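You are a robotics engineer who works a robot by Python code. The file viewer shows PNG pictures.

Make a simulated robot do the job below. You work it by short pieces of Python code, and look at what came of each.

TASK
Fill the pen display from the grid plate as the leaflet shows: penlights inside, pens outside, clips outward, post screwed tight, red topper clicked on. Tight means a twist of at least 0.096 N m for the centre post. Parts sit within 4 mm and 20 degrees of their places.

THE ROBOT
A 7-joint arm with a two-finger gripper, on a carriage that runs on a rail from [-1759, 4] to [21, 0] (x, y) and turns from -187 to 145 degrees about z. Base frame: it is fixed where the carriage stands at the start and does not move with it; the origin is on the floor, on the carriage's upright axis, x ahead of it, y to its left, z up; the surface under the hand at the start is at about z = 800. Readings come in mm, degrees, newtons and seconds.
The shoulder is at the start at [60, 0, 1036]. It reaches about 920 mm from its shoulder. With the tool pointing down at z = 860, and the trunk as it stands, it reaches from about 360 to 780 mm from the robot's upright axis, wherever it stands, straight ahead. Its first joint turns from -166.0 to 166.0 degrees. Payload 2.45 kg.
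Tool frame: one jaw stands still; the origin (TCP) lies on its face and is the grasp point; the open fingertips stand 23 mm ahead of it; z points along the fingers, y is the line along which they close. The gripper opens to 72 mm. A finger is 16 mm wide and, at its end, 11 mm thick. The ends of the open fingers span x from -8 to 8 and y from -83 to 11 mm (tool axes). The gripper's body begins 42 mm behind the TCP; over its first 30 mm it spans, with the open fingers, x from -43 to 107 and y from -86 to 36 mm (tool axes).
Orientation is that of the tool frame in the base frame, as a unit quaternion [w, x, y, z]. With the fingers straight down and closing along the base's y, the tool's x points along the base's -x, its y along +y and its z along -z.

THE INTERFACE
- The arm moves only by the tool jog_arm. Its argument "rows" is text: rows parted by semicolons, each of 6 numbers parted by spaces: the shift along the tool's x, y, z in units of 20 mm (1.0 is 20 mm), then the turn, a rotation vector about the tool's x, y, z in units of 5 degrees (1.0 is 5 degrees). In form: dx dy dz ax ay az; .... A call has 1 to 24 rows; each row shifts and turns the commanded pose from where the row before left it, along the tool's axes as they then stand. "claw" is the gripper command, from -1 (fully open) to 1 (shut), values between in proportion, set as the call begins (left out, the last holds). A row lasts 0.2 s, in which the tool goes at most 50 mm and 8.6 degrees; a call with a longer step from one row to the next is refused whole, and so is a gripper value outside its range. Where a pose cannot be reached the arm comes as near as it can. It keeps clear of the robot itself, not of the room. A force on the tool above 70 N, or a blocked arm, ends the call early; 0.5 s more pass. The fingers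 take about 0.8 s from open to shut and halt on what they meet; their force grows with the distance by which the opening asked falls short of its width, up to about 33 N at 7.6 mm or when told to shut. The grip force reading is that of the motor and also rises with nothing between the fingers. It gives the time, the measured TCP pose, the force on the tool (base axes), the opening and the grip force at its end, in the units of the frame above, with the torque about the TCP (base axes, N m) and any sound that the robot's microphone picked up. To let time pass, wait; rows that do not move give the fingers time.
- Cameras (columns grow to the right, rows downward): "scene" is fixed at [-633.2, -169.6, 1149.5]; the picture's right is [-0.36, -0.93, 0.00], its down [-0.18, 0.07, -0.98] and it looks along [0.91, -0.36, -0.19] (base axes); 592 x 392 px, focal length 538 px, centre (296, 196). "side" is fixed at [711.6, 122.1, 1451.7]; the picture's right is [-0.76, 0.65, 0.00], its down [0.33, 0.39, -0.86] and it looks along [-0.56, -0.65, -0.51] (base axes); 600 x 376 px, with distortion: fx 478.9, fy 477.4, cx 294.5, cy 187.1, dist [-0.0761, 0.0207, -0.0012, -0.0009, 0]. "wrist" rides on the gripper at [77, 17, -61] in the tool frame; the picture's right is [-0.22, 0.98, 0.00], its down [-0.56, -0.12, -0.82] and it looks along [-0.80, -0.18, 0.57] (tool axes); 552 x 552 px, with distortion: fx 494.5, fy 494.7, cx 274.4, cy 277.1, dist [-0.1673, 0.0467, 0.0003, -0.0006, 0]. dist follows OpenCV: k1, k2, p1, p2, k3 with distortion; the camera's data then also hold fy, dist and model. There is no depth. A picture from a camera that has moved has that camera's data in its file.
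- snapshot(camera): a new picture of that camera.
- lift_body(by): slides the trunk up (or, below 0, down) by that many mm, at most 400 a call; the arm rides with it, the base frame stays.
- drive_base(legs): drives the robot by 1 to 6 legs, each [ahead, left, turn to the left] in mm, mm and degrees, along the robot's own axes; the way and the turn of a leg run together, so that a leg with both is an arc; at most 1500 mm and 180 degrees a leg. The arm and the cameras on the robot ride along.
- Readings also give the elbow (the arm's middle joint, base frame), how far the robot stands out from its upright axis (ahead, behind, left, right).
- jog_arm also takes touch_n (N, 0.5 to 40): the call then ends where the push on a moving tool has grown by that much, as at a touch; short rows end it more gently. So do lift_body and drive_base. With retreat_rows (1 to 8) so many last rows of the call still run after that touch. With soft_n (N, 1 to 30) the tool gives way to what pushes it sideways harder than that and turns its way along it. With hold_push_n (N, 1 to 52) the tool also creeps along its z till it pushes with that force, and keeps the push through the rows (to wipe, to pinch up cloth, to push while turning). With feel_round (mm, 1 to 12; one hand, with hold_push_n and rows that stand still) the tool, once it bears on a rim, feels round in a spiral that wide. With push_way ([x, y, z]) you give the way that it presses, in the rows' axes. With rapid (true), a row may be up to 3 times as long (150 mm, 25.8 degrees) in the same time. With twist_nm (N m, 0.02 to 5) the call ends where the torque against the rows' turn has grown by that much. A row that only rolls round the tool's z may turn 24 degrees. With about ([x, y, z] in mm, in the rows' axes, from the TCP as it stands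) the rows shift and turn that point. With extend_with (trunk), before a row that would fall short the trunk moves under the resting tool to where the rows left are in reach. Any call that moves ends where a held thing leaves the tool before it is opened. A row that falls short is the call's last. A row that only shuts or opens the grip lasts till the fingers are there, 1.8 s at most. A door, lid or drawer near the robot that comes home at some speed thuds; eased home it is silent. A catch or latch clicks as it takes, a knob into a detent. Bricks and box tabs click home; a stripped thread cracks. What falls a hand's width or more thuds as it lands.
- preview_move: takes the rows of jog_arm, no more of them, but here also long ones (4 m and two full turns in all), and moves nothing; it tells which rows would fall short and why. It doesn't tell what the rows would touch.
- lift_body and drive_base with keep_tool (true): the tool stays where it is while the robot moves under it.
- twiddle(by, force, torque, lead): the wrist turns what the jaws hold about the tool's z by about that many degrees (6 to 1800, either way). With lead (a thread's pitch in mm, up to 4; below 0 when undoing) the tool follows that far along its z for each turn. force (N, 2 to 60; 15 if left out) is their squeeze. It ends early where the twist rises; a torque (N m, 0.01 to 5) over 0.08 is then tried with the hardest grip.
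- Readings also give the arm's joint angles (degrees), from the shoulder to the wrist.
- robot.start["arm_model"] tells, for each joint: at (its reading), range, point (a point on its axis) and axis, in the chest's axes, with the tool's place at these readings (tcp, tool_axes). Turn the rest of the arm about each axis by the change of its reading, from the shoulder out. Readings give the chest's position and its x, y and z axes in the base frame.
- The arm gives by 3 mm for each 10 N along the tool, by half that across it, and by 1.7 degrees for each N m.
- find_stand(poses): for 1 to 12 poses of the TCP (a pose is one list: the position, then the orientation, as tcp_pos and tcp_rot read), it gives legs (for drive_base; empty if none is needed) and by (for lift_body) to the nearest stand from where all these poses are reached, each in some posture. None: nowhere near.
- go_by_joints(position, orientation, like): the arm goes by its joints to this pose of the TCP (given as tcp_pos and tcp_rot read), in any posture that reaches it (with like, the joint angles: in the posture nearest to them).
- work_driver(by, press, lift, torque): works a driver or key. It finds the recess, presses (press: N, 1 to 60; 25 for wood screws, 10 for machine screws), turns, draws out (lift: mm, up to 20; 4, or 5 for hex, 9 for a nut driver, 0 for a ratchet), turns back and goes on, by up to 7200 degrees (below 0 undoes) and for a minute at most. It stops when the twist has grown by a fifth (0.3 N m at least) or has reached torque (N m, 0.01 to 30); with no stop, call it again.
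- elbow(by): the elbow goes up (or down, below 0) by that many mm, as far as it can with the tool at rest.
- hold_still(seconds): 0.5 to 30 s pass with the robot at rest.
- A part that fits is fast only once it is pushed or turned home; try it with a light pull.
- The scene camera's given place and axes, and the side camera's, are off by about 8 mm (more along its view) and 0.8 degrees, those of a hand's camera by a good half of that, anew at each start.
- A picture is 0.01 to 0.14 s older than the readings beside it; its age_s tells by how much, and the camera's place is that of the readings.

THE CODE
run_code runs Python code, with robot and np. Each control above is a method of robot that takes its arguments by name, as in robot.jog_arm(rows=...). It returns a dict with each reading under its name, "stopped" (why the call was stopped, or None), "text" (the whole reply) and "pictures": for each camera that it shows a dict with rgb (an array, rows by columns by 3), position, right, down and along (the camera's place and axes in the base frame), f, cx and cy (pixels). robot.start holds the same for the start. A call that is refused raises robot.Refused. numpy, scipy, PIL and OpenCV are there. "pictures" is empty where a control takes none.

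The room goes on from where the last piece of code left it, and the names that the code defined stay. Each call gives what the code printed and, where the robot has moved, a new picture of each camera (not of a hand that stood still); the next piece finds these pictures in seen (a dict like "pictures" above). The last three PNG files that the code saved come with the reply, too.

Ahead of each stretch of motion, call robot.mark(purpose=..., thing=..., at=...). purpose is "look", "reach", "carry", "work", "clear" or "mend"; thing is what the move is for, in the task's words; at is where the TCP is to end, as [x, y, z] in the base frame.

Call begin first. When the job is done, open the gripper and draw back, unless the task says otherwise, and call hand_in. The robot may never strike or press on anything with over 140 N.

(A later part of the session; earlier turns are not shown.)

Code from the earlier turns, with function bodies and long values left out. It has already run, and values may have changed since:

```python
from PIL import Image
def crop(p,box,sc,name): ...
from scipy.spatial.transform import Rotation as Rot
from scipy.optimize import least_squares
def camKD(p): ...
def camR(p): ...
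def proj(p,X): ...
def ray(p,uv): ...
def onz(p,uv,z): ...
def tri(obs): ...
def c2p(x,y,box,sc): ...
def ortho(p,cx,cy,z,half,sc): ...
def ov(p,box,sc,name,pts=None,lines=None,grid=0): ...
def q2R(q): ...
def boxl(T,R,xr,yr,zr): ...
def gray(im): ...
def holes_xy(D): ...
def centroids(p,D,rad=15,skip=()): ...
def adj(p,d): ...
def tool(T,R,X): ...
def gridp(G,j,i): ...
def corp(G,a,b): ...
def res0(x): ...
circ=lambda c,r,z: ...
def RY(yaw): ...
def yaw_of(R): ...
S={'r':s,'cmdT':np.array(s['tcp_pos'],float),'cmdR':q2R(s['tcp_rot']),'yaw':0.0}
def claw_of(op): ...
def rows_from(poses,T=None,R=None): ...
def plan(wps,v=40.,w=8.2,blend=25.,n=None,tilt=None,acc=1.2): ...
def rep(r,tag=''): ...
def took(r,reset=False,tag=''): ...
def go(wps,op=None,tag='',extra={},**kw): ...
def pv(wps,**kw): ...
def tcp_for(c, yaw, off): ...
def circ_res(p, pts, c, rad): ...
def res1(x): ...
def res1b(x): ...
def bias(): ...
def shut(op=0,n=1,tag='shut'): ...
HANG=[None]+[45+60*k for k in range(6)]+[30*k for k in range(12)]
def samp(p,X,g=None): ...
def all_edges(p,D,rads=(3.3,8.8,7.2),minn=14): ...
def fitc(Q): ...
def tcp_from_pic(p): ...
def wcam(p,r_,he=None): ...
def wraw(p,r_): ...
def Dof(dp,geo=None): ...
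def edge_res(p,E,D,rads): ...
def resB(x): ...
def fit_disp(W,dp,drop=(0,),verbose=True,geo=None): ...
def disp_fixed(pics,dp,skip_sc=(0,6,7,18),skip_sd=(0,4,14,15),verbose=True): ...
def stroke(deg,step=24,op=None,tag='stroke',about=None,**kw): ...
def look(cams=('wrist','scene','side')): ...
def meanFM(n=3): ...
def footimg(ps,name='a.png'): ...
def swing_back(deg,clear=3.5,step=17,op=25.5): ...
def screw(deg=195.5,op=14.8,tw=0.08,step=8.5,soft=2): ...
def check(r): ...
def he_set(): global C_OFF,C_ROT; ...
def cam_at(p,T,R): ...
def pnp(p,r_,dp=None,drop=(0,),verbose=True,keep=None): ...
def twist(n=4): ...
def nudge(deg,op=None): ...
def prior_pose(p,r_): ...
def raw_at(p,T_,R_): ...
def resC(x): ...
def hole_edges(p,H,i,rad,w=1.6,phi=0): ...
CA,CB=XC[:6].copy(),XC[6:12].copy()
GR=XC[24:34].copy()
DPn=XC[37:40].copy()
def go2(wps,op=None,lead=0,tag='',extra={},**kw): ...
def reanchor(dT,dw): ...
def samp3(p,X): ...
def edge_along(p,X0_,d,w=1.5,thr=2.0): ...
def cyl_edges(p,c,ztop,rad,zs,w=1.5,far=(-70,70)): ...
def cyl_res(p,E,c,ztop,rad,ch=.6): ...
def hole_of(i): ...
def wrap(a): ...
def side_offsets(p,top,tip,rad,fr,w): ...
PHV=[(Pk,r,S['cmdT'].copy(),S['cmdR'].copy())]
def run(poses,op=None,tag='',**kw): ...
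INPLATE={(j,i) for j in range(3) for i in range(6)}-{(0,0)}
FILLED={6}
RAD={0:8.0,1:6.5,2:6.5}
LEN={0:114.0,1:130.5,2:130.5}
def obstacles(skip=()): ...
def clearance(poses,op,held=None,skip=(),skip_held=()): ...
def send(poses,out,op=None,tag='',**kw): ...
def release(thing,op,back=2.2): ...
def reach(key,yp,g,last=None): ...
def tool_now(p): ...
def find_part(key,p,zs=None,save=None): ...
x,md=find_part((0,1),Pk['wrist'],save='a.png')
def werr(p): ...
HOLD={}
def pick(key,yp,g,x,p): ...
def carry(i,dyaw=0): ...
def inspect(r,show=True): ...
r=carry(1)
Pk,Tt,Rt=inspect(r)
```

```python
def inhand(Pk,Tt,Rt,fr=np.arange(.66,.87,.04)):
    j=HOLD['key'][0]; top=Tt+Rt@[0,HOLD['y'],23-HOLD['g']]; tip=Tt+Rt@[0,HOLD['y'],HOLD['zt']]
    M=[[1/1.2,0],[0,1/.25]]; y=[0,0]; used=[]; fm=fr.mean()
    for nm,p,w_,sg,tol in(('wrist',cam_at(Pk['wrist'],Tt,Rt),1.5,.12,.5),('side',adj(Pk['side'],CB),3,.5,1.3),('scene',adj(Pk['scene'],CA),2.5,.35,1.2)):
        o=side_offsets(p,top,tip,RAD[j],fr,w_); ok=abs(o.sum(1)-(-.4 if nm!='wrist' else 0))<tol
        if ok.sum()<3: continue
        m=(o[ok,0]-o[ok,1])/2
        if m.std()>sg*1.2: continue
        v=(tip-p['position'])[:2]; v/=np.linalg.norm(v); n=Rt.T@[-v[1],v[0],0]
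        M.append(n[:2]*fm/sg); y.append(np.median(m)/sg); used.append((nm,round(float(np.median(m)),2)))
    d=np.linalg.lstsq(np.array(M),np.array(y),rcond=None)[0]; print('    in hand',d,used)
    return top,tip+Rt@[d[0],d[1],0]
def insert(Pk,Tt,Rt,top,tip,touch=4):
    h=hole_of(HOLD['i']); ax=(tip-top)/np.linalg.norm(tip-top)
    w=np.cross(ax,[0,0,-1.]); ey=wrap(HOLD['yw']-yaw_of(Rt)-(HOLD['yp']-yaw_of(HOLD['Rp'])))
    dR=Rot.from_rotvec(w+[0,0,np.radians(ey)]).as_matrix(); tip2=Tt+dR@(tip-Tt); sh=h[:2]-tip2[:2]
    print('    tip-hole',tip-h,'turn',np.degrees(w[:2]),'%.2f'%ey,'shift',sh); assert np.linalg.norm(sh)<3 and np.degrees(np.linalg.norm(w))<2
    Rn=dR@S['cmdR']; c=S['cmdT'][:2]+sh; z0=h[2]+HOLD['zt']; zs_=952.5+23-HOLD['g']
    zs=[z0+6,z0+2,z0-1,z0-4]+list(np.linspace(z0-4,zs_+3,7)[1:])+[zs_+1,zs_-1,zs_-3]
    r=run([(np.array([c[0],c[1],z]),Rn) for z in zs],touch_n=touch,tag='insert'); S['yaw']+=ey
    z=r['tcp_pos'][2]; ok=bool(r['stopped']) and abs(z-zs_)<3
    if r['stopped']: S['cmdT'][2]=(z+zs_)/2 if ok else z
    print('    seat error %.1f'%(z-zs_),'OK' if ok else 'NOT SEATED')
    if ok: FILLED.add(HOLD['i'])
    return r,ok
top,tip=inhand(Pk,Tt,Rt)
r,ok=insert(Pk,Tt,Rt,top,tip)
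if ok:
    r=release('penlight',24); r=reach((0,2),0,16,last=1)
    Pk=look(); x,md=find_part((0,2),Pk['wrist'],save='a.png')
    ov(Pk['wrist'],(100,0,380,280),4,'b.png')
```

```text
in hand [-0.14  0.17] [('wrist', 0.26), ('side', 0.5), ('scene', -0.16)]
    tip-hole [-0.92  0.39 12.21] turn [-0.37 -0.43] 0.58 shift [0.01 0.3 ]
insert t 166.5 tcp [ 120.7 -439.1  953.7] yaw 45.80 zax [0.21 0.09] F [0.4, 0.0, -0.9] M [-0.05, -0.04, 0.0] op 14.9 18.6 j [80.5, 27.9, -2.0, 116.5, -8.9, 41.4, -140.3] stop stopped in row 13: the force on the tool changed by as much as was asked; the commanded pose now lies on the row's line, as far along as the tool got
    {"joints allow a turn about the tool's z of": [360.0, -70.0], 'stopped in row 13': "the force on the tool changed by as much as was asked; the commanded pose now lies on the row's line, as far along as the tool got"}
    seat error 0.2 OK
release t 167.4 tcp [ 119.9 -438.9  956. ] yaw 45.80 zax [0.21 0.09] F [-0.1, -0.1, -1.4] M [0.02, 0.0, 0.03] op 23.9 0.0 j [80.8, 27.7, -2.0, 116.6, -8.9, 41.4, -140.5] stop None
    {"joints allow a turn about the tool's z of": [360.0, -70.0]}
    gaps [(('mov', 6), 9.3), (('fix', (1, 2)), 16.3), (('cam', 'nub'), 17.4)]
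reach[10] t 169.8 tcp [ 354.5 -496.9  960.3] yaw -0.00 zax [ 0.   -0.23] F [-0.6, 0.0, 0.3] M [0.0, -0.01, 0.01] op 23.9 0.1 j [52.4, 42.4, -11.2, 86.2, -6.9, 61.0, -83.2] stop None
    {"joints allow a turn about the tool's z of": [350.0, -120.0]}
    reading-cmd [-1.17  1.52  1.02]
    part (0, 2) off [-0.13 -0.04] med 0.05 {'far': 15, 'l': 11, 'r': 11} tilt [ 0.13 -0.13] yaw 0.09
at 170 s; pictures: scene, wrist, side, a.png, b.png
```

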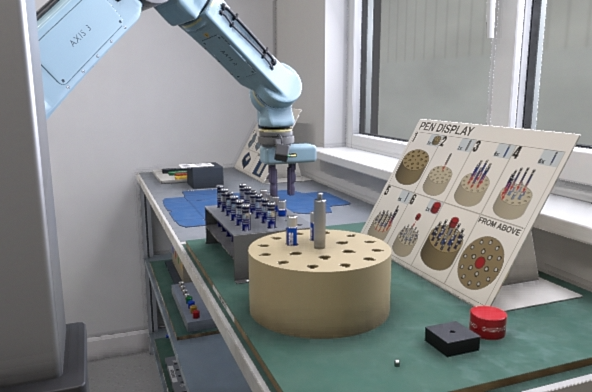

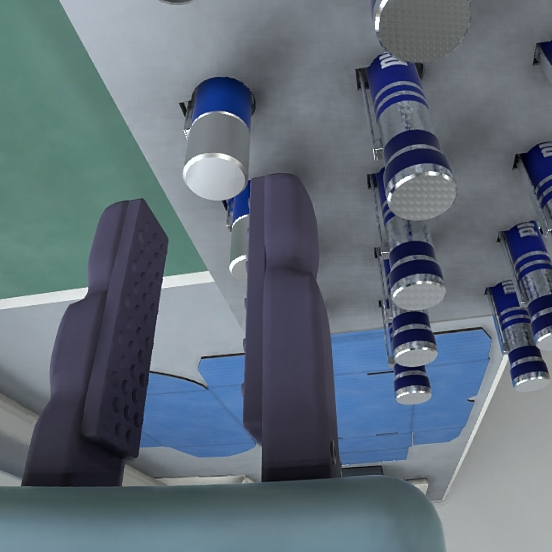

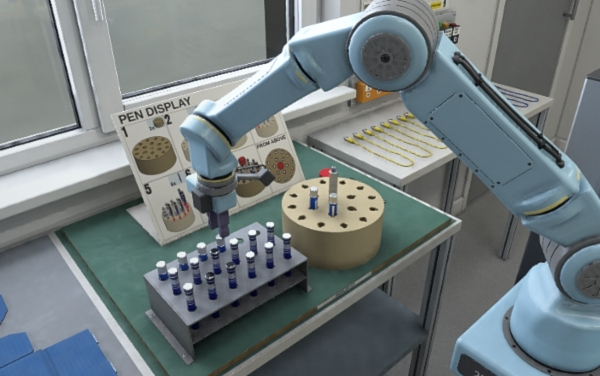

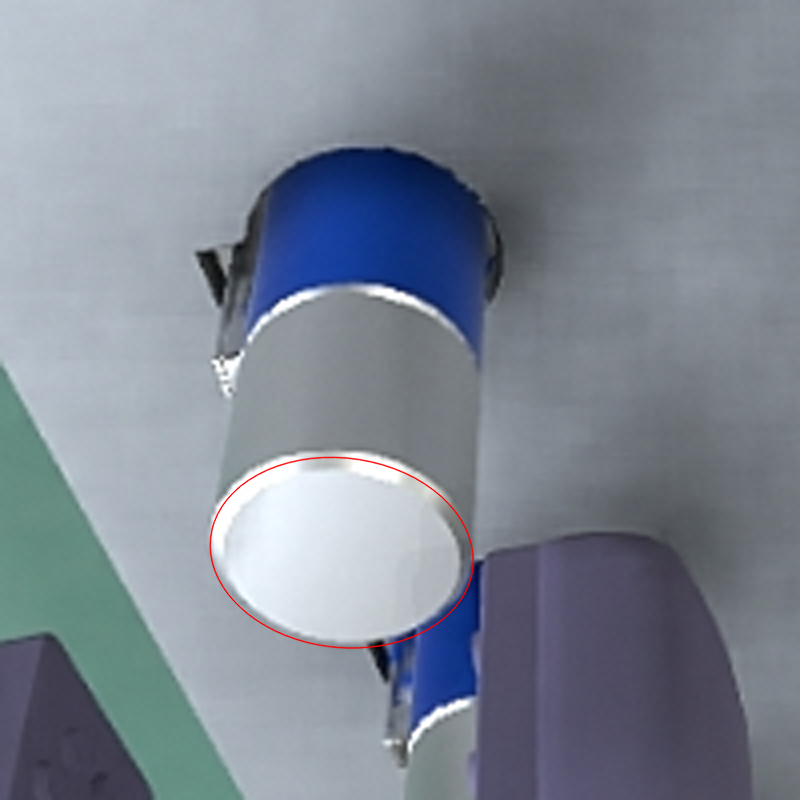

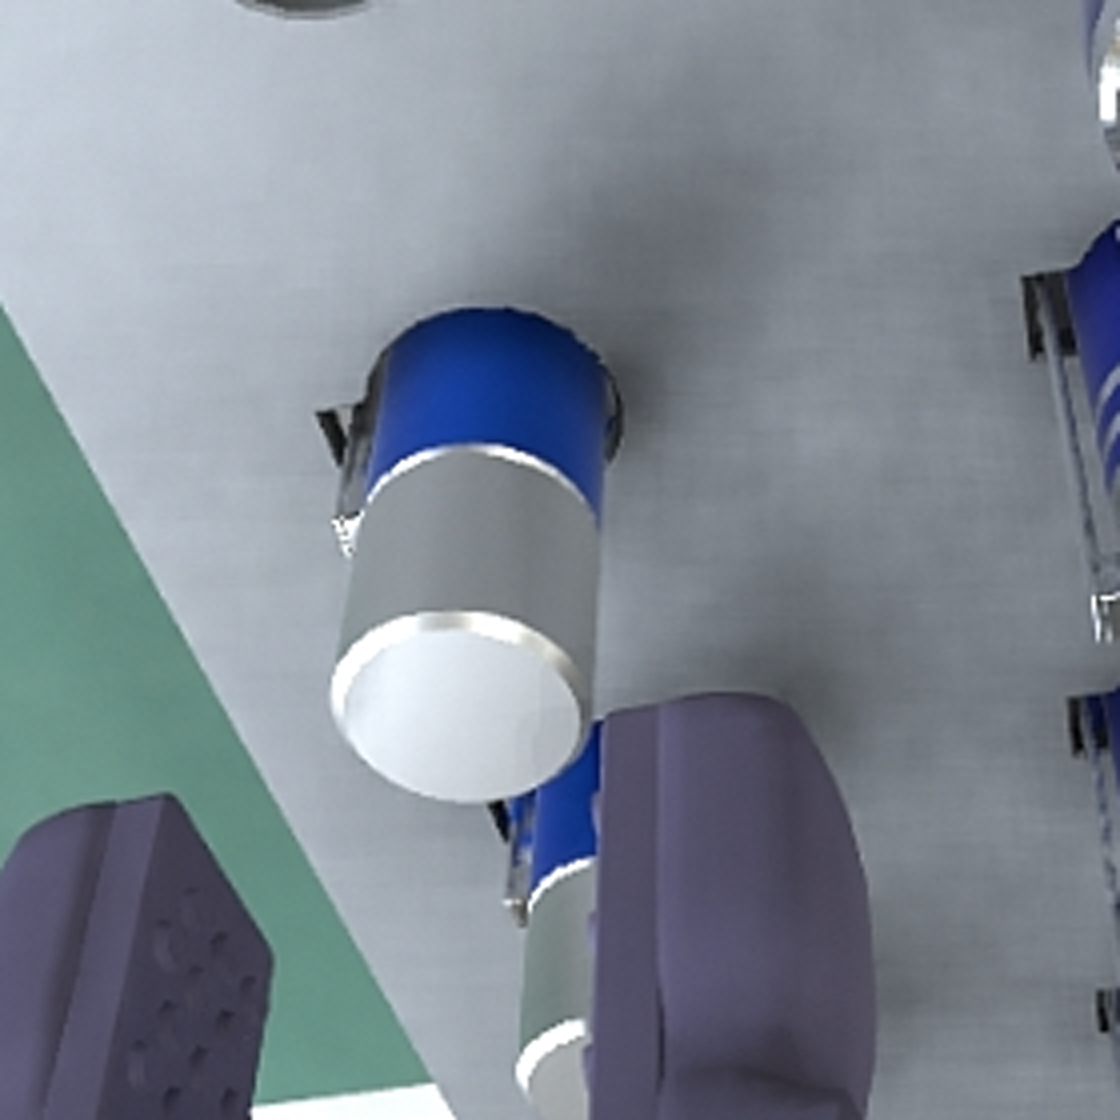

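```python
W=cam_at(Pk['wrist'],*tool_now(Pk['wrist']))
def on_x(p,uv,X): d=ray(p,uv)[0]; return p['position']+d*(X-p['position'][0])/d[0]
print(on_x(W,c2p(334,521,(100,0),4),x[0]-2)-np.r_[x,GR[4]], on_x(W,c2p(1097,600,(100,0),4),x[0]-2)-gridp(GR,1,2),on_x(W,c2p(1100,640,(100,0),4),x[0]+2)-gridp(GR,1,2))
ov(W,(345,30,475,230),6,'b.png',lines=[circ(gridp(GR,1,2),6.5,GR[5])])
PK3=Pk
pick((0,2),0,15.5,x,Pk['wrist'])
r=carry(2)
Pk,Tt,Rt=inspect(r); top,tip=inhand(Pk,Tt,Rt)
```

```text
[ -2.    -9.93 -19.43] [ -2.13  -9.37 -15.06] [  1.87  -9.33 -16.02]
down[2] t 170.8 tcp [ 355.8 -501.   934.6] yaw -0.11 zax [ 0.11 -0.11] F [0.3, 0.2, 0.5] M [0.0, -0.01, -0.02] op 23.9 0.0 j [52.8, 44.8, -10.8, 86.6, -5.4, 57.8, -82.3] stop None
    {"joints allow a turn about the tool's z of": [350.0, -120.0]}
    reading-cmd [0.25 0.16 0.82]
shut t 172.0 tcp [ 354.6 -501.4  936.3] yaw -0.11 zax [ 0.11 -0.11] F [0.1, -0.2, -0.4] M [-0.03, -0.03, 0.0] op 14.8 19.1 j [52.8, 44.7, -10.9, 86.5, -5.5, 57.9, -82.3] stop None
    {'mean force': [-0.24, -0.25, 0.18], "joints allow a turn about the tool's z of": [350.0, -120.0]}
    tilt at grip [ 0.05 -0.02] [ 0.04 -0.13] yaw -0.30 F [-0.24, -0.25, 0.18]
    gaps [(('held', 'base'), 11.7), (('held', 1), 14.6), (('held', 'post'), 18.8)]
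carry[20] t 176.4 tcp [  85.9 -442.  1041.9] yaw -164.37 zax [0.11 0.02] F [0.1, -0.9, -0.6] M [0.0, -0.01, -0.01] op 14.8 19.4 j [43.0, 30.7, -59.6, 111.4, 14.1, 66.1, 28.5] stop None
    {"joints allow a turn about the tool's z of": [240.0, -270.0]}
    reading-cmd [-0.04 -0.46  0.63]
pnp [  85.66 -441.33 1040.44] yaw -164.48 [ 0.08 -0.09] corr [-0.26  0.44 -1.15  0.04  0.    0.01] [3, 11, 13, 14, 15] rms 0.12
    pnp-cmd [-0.28  0.21 -0.84] [-0.26 -0.21  0.1 ]
    model tip - hole [-0.13  0.02 11.15]
    wrist [0.1  0.1  0.1  0.15 0.1  0.15 0.15 0.1  0.1  0.15 0.2 ] 
          [-0.2   1.5   1.4   0.8  -0.25 -0.25 -0.3  -0.3  -0.3  -0.35 -0.35]
    side [-0.65 -0.9  -0.8   0.15 -0.15 -0.4  -0.65 -0.8  -0.95  2.25 -0.2 ] 
          [ 0.4  -1.05 -0.8  -0.55 -0.15  0.1  -1.3  -0.9  -0.55 -0.2   0.05]
    scene [ 1.6  -1.25 -1.25 -1.1   0.05 -0.15 -0.8  -0.85  0.75  2.25  2.25] 
          [-0.3  -0.25 -0.35 -0.35 -0.4  -2.5  -2.2   0.8  -0.6  -0.55 -0.7 ]
    in hand [-0.55  0.07] [('wrist', 0.21)]
at 176 s; pictures: scene, wrist, side, b.png, a.png
```

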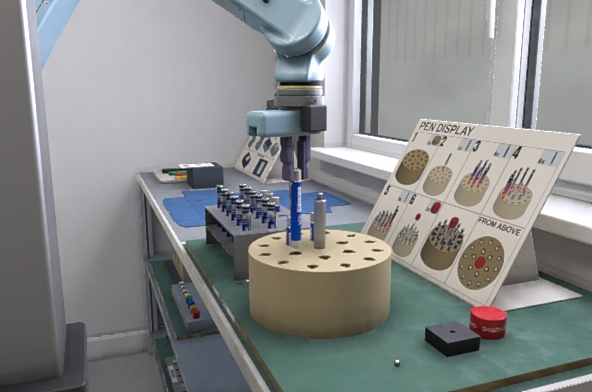

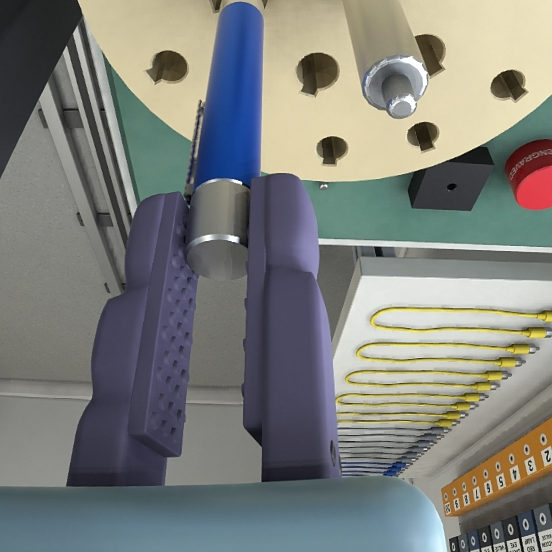

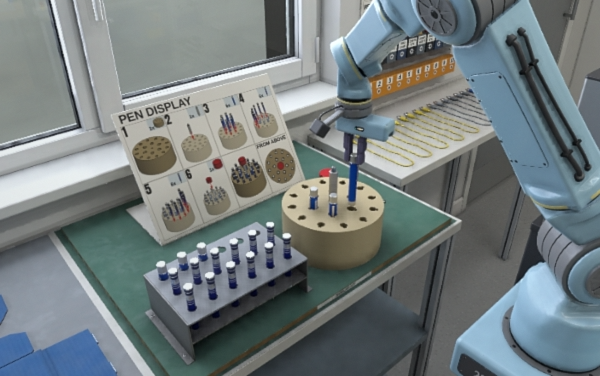

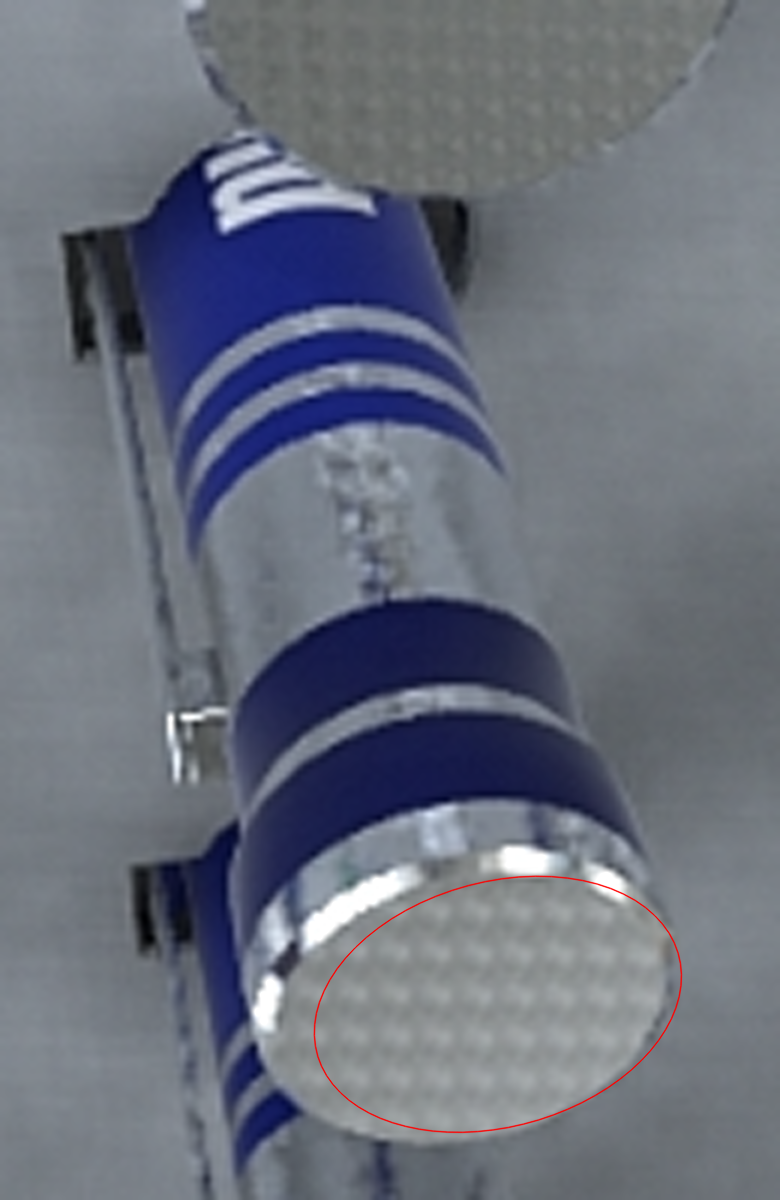

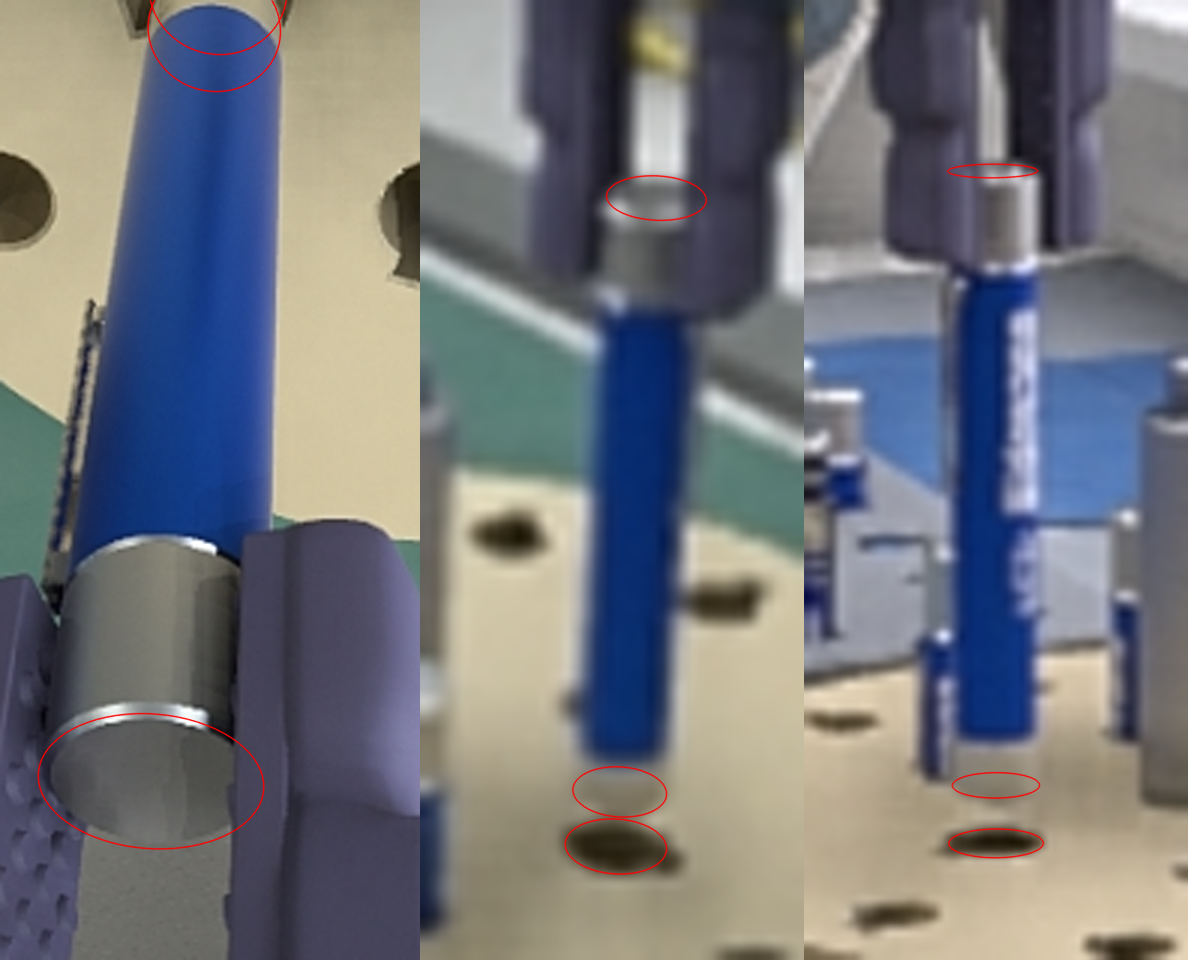

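```python
r,ok=insert(Pk,Tt,Rt,top,tip)
def fetch(key,yp,g,i,last,dyaw=0):
    r=release('penlight' if last<7 else 'pen',24 if last<7 else 22); r=reach(key,yp,g,last=last)
    p=robot.snapshot(camera='wrist')['pictures']['wrist']; x,md=find_part(key,p,save='b.png')
    assert md<.15 and np.linalg.norm(x-gridp(GR,*key)[:2])<2.2
    pick(key,yp,g,x,p); r=carry(i,dyaw)
    Pk,Tt,Rt=inspect(r); top,tip=inhand(Pk,Tt,Rt); return Pk,Tt,Rt,top,tip
if ok: ST=fetch((0,3),-90,22,3,last=2)
```

```text
tip-hole [-0.64 -0.2  11.15] turn [ 0.2  -0.18] -0.41 shift [ 0.21 -0.24]
insert t 180.6 tcp [  86.1 -442.3  960.9] yaw -164.83 zax [ 0.13 -0.1 ] F [0.0, -0.8, 0.5] M [-0.01, 0.01, -0.01] op 14.8 19.2 j [48.2, 37.5, -52.8, 116.6, 27.4, 54.7, 24.4] stop stopped in row 12: the force on the tool changed by as much as was asked; the commanded pose now lies on the row's line, as far along as the tool got
    {"joints allow a turn about the tool's z of": [230.0, -280.0], 'stopped in row 12': "the force on the tool changed by as much as was asked; the commanded pose now lies on the row's line, as far along as the tool got"}
    seat error 0.9 OK
release t 181.7 tcp [  86.3 -443.7  961.9] yaw -164.83 zax [ 0.13 -0.1 ] F [0.4, -0.3, -0.4] M [0.03, 0.0, -0.01] op 23.9 0.1 j [48.3, 37.8, -52.7, 116.0, 27.2, 55.1, 24.6] stop None
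    {"joints allow a turn about the tool's z of": [230.0, -280.0]}
    gaps [(('fix', 'post'), 5.8), (('fix', 'nub'), 10.8), (('fix', (0, 4)), 12.1)]
    gaps [(('fix', 'post'), 8.2), (('fix', 'nub'), 10.7), (('fix', (0, 4)), 12.1)]
    gaps [(('fix', 'post'), 9.8), (('fix', 'nub'), 11.1), (('fix', (0, 4)), 12.1)]
reach[13] t 184.8 tcp [ 407.1 -508.8  961. ] yaw -89.92 zax [ 0.08 -0.24] F [0.0, -0.5, -0.2] M [0.0, 0.02, 0.0] op 23.9 0.1 j [39.8, 49.8, -29.3, 76.2, 6.0, 70.8, -2.7] stop None
    {"joints allow a turn about the tool's z of": [250.0, -210.0]}
    reading-cmd [0.85 0.22 1.72]
    part (0, 3) off [-0.48  0.18] med 0.04 {'far': 15, 'l': 11, 'r': 11} tilt [ 0.13 -0.16] yaw -89.96
down[4] t 185.8 tcp [ 402.2 -508.2  928.9] yaw -89.84 zax [ 0.08 -0.24] F [0.7, 0.3, -0.1] M [0.0, -0.01, 0.01] op 23.9 0.1 j [40.3, 51.8, -28.4, 78.3, 8.7, 65.9, -2.4] stop None
    {"joints allow a turn about the tool's z of": [250.0, -210.0]}
    reading-cmd [-0.87  0.65  1.62]
shut t 186.7 tcp [ 402.1 -508.2  929.1] yaw -89.84 zax [ 0.   -0.32] F [-0.3, -0.1, 0.4] M [0.0, 0.01, -0.04] op 14.8 18.8 j [40.3, 51.8, -28.4, 78.3, 8.6, 66.0, -2.4] stop None
    {'mean force': [0.18, -0.12, 0.15], "joints allow a turn about the tool's z of": [250.0, -210.0]}
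    tilt at grip [ 0.14 -0.29] [ 0.09 -0.31] yaw -89.98 F [0.18, -0.12, 0.15]
    gaps [(('held', 'post'), -12.7), (('held', 'nub'), -7.8), (('fix', (0, 4)), 10.1)]
    gaps [(('held', 'nub'), -7.5), (('held', 'post'), -2.0), (('fix', (0, 4)), 10.1)]
    gaps [(('held', 'nub'), 1.8), (('fix', (0, 4)), 10.1), (('held', 'post'), 11.1)]
    gaps [(('fix', (0, 4)), 10.1), (('held', 'base'), 11.7), (('held', 'nub'), 14.0)]
carry[20] t 191.2 tcp [  50.7 -472.5 1035.2] yaw 165.64 zax [0.13 0.1 ] F [-0.5, 0.3, -1.1] M [-0.03, 0.0, -0.03] op 14.8 19.7 j [47.9, 38.3, -64.1, 105.7, 19.1, 72.7, 47.0] stop None
    {"joints allow a turn about the tool's z of": [210.0, -290.0]}
    reading-cmd [0.25 1.03 0.43]
pnp [  49.96 -472.97 1034.97] yaw 165.40 [-0.05 -0.  ] corr [-0.62  0.04 -0.02 -0.01  0.01 -0.01] [11, 13] rms 0.11
    pnp-cmd [-0.49  0.56  0.2 ] [-0.15 -0.1  -0.  ]
    model tip - hole [-0.6   0.55 12.2 ]
    wrist [ 0.35  0.45  0.45 -1.25 -1.35 -1.25 -0.4  -0.55 -1.2   0.3   0.3 ] 
          [ 0.2  -0.5  -0.3  -0.35  1.2   1.5  -0.35 -0.35 -0.35 -0.35 -0.4 ]
    side [-0.85 -1.15 -0.05 -0.35 -0.55 -0.75 -1.05  0.2   0.15 -0.1  -0.2 ] 
          [ 1.6   0.3   0.2  -1.25 -0.95 -0.65 -0.4  -0.45 -1.5  -1.2   2.95]
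    scene [-0.4  -1.3  -0.55 -0.45 -0.45 -0.35 -0.35 -0.35 -0.4  -0.4  -1.15] 
          [-0.7  -0.6  -0.55 -0.4  -0.55 -0.45 -0.4  -0.35 -0.35 -0.3  -0.25]
    in hand [0.57 0.04] [('side', 0.56), ('scene', -0.02)]
at 191 s; pictures: scene, wrist, side, b.png, a.png
```

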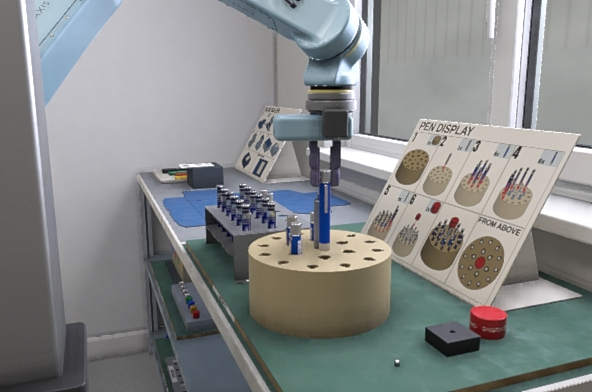

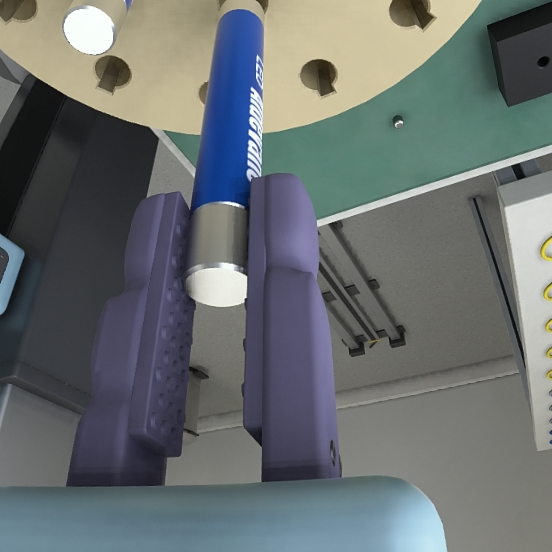

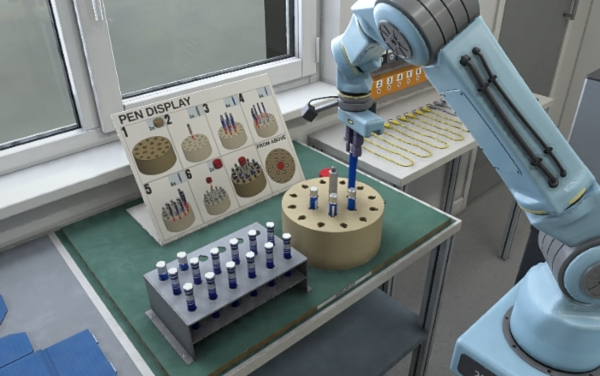

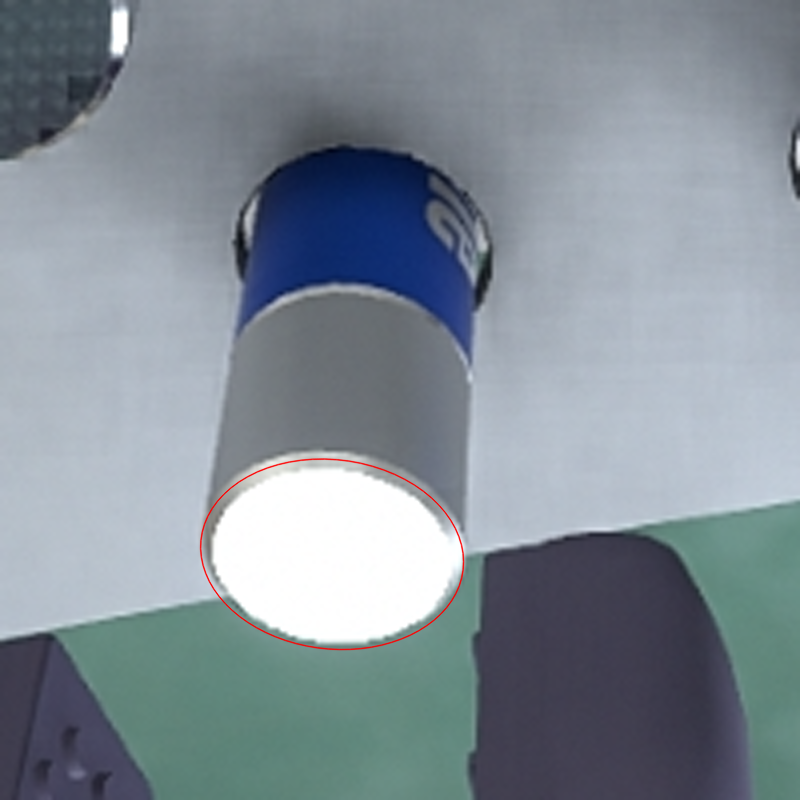

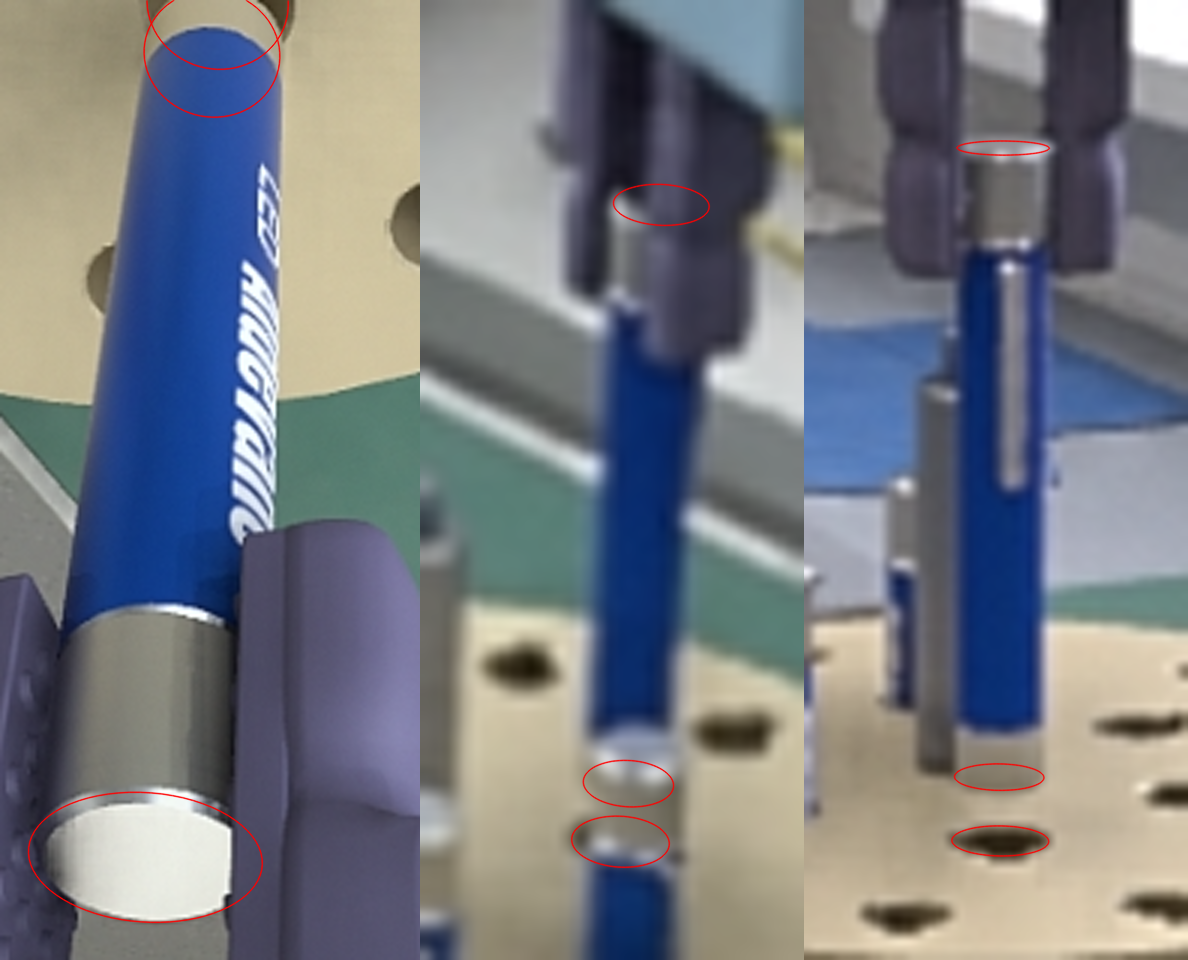

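```python
def inhand(Pk,Tt,Rt,fr=None):
    j=HOLD['key'][0]; top=Tt+Rt@[0,HOLD['y'],23-HOLD['g']]; tip=Tt+Rt@[0,HOLD['y'],HOLD['zt']]
    fr=(np.arange(.7,.885,.02) if j==0 else np.arange(.6,.8,.02)) if fr is None else fr
    M=[[1/1.2,0],[0,1/.22]]; y=[0,.15/.22]; used=[]
    for nm,p,w_,sg,tol in(('wrist',cam_at(Pk['wrist'],Tt,Rt),1.6,.12,.35),('side',adj(Pk['side'],CB),3,.7,1.0),('scene',adj(Pk['scene'],CA),2.5,.4,.8)):
        o=side_offsets(p,top,tip,RAD[j],fr,w_); ok=abs(o.sum(1)-(-.6 if nm!='wrist' else -.1))<tol
        if ok.sum()<3: continue
        m=(o[ok,0]-o[ok,1])/2
        if m.std()>min(sg*1.2,.35): continue
        v=(tip-p['position'])[:2]; v/=np.linalg.norm(v); n=Rt.T@[-v[1],v[0],0]
        M.append(n[:2]*fr[ok].mean()/sg); y.append(np.median(m)/sg); used.append((nm,round(float(np.median(m)),2),int(ok.sum())))
    d=np.linalg.lstsq(np.array(M),np.array(y),rcond=None)[0]; print('    in hand',d,used)
    return top,tip+Rt@[d[0],d[1],0]
Pk,Tt,Rt=ST[:3]; top,tip=inhand(Pk,Tt,Rt)
r,ok=insert(Pk,Tt,Rt,top,tip)
if ok: ST=fetch((0,4),-90,22,4,last=3)
```

```text
in hand [-0.17  0.27] [('wrist', 0.31, 6), ('side', 0.6, 10), ('scene', -0.04, 10)]
    tip-hole [-0.83  0.33 12.2 ] turn [ 0.11 -0.17] 0.03 shift [ 0.49 -0.56]
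insert t 195.6 tcp [  49.8 -474.9  955.1] yaw 165.64 zax [0.01 0.11] F [-0.1, 0.6, 0.1] M [0.0, 0.01, 0.03] op 14.8 19.2 j [51.6, 44.9, -58.1, 110.3, 31.3, 62.4, 43.5] stop stopped in row 13: the force on the tool changed by as much as was asked; the commanded pose now lies on the row's line, as far along as the tool got
    {"joints allow a turn about the tool's z of": [200.0, -300.0], 'stopped in row 13': "the force on the tool changed by as much as was asked; the commanded pose now lies on the row's line, as far along as the tool got"}
    seat error 1.6 OK
release t 196.5 tcp [  49.6 -476.8  956. ] yaw 165.64 zax [0.01 0.11] F [0.0, 0.0, -0.2] M [-0.02, 0.01, 0.0] op 23.8 0.1 j [51.8, 45.0, -58.0, 109.9, 31.1, 62.8, 43.6] stop None
    {"joints allow a turn about the tool's z of": [200.0, -300.0]}
    gaps [(('fix', 'post'), -5.7), (('fix', 'nub'), -1.5), (('mov', 2), 6.6)]
    gaps [(('fix', 'nub'), -1.5), (('fix', 'post'), 5.7), (('mov', 2), 8.3)]
    gaps [(('mov', 2), 8.8), (('fix', 'nub'), 11.0), (('fix', (0, 5)), 12.1)]
    gaps [(('mov', 2), 8.9), (('fix', (0, 5)), 12.1), (('cam', 'nub'), 18.8)]
    gaps [(('mov', 2), 8.9), (('fix', (0, 5)), 12.1), (('cam', 'nub'), 18.9)]
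Traceback (most recent call last):
  File "code60", line 17, in <module>
    if ok: ST=fetch((0,4),-90,22,4,last=3)
              ~~~~~^^^^^^^^^^^^^^^^^^^^^^^
  File "code59", line 4, in fetch
    r=release('penlight' if last<7 else 'pen',24 if last<7 else 22); r=reach(key,yp,g,last=last)
                                                                       ~~~~~^^^^^^^^^^^^^^^^^^^^
  File "code55", line 16, in reach
    else: raise RuntimeError('no clear path')
          ^^^^^^^^^^^^^^^^^^^^^^^^^^^^^^^^^^^
RuntimeError: no clear path
at 197 s; pictures: scene, wrist, side
```

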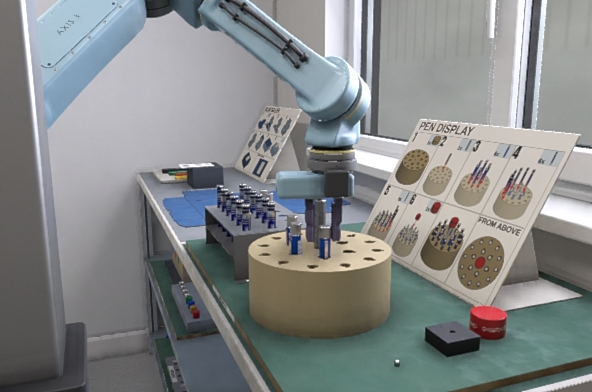

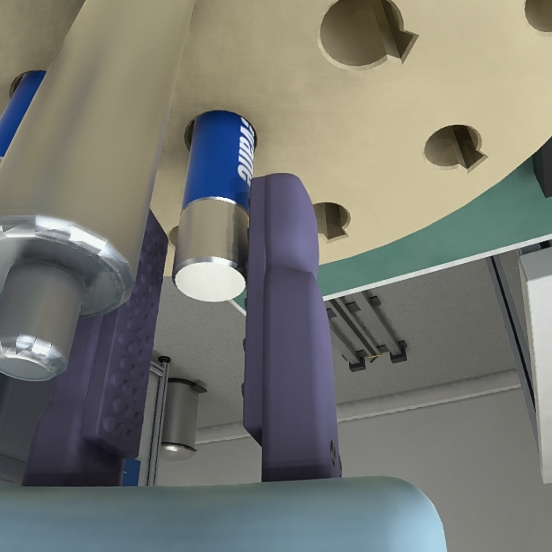

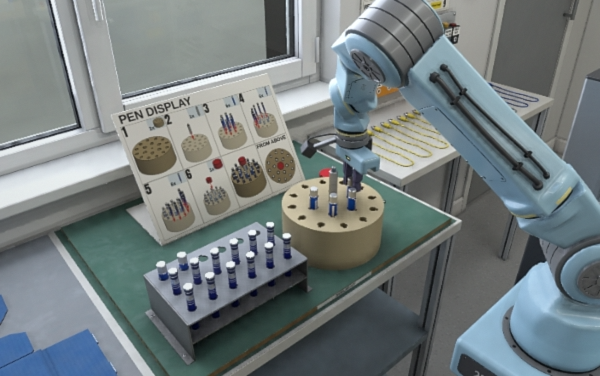

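```python
def reach(key,yp,g,last=None):
    j=key[0]; gp=gridp(GR,*key); thing='penlight' if j==0 else 'pen'; op=24 if j==0 else 23
    xy=tcp_for(gp,yp,RAD[j]+(2.6 if j==0 else 3.4)); c=S['cmdT']; y0=S['yaw']; zh=gp[2]+23+10
    big=abs(yp-y0)>95; best=None
    for zs in (1000,1015,1030,1045,1060):
        poses,out=plan([[c[0],c[1],zs,y0],[*xy,max(zs-10,zh+35),yp],[*xy,zh,yp]],v=38,w=12.5 if big else 8.2,blend=[zs-c[2]-22,35])
        if clearance(poses,op,skip=(key,last))>=7.5: break
    else: raise RuntimeError('no clear path')
    robot.mark(purpose='reach',thing=thing,at=[*map(float,xy),float(gp[2]+23-g)])
    r=send(poses,out,op=op,tag='reach',**({'rapid':True} if big else {}))
    assert not r['stopped']
    return r
def fetch(key,yp,g,i,last,dyaw=0,rel=True):
    if rel: r=release('penlight' if last<7 else 'pen',24 if last<7 else 23)
    r=reach(key,yp,g,last=last)
    p=robot.snapshot(camera='wrist')['pictures']['wrist']; x,md=find_part(key,p,save='b.png')
    assert md<.15 and np.linalg.norm(x-gridp(GR,*key)[:2])<2.2
    pick(key,yp,g,x,p); r=carry(i,dyaw)
    Pk,Tt,Rt=inspect(r); top,tip=inhand(Pk,Tt,Rt); return Pk,Tt,Rt,top,tip
ST=fetch((0,4),-90,22,4,last=3,rel=False)
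```

```text
gaps [(('fix', 'post'), -5.7), (('fix', 'nub'), -1.5), (('mov', 2), 6.6)]
    gaps [(('fix', 'nub'), -1.5), (('fix', 'post'), 5.7), (('mov', 2), 8.3)]
    gaps [(('mov', 2), 8.8), (('fix', 'nub'), 11.0), (('fix', (0, 5)), 12.1)]
reach[15] t 200.0 tcp [ 446.5 -508.3  959.2] yaw -89.84 zax [0. 0.] F [0.3, 0.3, 0.0] M [0.07, -0.01, 0.01] op 23.8 0.0 j [38.9, 52.9, -27.8, 68.9, 3.4, 75.2, 0.9] stop None
    {"joints allow a turn about the tool's z of": [240.0, -200.0]}
    reading-cmd [ 0.27  0.72 -0.08]
    part (0, 4) off [-0.8  -0.91] med 0.02 {'far': 15, 'l': 11, 'r': 11} tilt [0.09 0.03] yaw -89.99
down[4] t 201.1 tcp [ 441.4 -508.7  927.8] yaw -90.00 zax [0.16 0.  ] F [-0.2, 0.4, -0.5] M [-0.02, 0.0, -0.03] op 23.8 0.1 j [39.4, 54.8, -27.0, 70.9, 5.9, 70.6, 1.4] stop None
    {"joints allow a turn about the tool's z of": [240.0, -210.0]}
    reading-cmd [-1.33  1.23  0.52]
shut t 202.0 tcp [ 441.4 -508.6  927.9] yaw -90.00 zax [0. 0.] F [-1.0, -0.2, 0.0] M [0.01, 0.01, 0.02] op 14.7 19.5 j [39.3, 54.8, -27.0, 70.9, 5.9, 70.6, 1.4] stop None
    {'mean force': [-0.27, -0.05, -0.13], "joints allow a turn about the tool's z of": [240.0, -210.0]}
    tilt at grip [0.07 0.01] [0.03 0.  ] yaw -90.02 F [-0.27, -0.05, -0.13]
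    gaps [(('fix', (0, 5)), 10.4), (('held', 'base'), 11.7), (('held', 'post'), 12.2)]
carry[16] t 205.7 tcp [  68.2 -514.4 1035.9] yaw -134.46 zax [ 0.24 -0.27] F [0.7, 0.0, -0.6] M [0.0, -0.01, 0.02] op 14.7 19.1 j [59.5, 35.0, -44.2, 97.0, 8.7, 69.7, 2.2] stop None
    {"joints allow a turn about the tool's z of": [260.0, -230.0]}
    reading-cmd [-1.6   0.35  1.13]
pnp [  68.89 -514.08 1035.82] yaw -134.59 [ 0.19 -0.16] corr [-0.11  0.5   0.48  0.   -0.   -0.03] [13, 15] rms 0.11
    pnp-cmd [-0.91  0.67  1.05] [-0.13 -0.29  0.03]
    model tip - hole [-0.52  0.35 13.02]
    wrist [ 0.4   0.45  0.4  -0.35 -1.1  -1.05 -1.5  -1.5   0.25  0.3   0.3 ] 
          [-0.55  0.05 -0.25 -0.25  0.95  1.3  -0.3  -0.3  -0.35 -0.35 -0.4 ]
    side [-2.55 -1.3  -1.75 -1.75 -1.75  0.15 -2.35  0.25 -0.45  1.35  1.15] 
          [-0.5  -0.25 -1.4  -0.   -1.4  -0.8  -0.85 -0.85  1.55  1.75  0.3 ]
    scene [ 0.15  0.05 -0.   -0.   -0.1  -0.2  -0.3  -0.35 -0.4  -0.5  -0.55] 
          [ 0.8   1.   -0.25 -0.45 -0.25 -0.25 -0.2  -0.7  -0.95 -0.85  2.  ]
    in hand [-0.04  0.31] [('wrist', 0.32, 6), ('scene', 0.17, 8)]
at 206 s; pictures: scene, wrist, side, b.png, a.png
```

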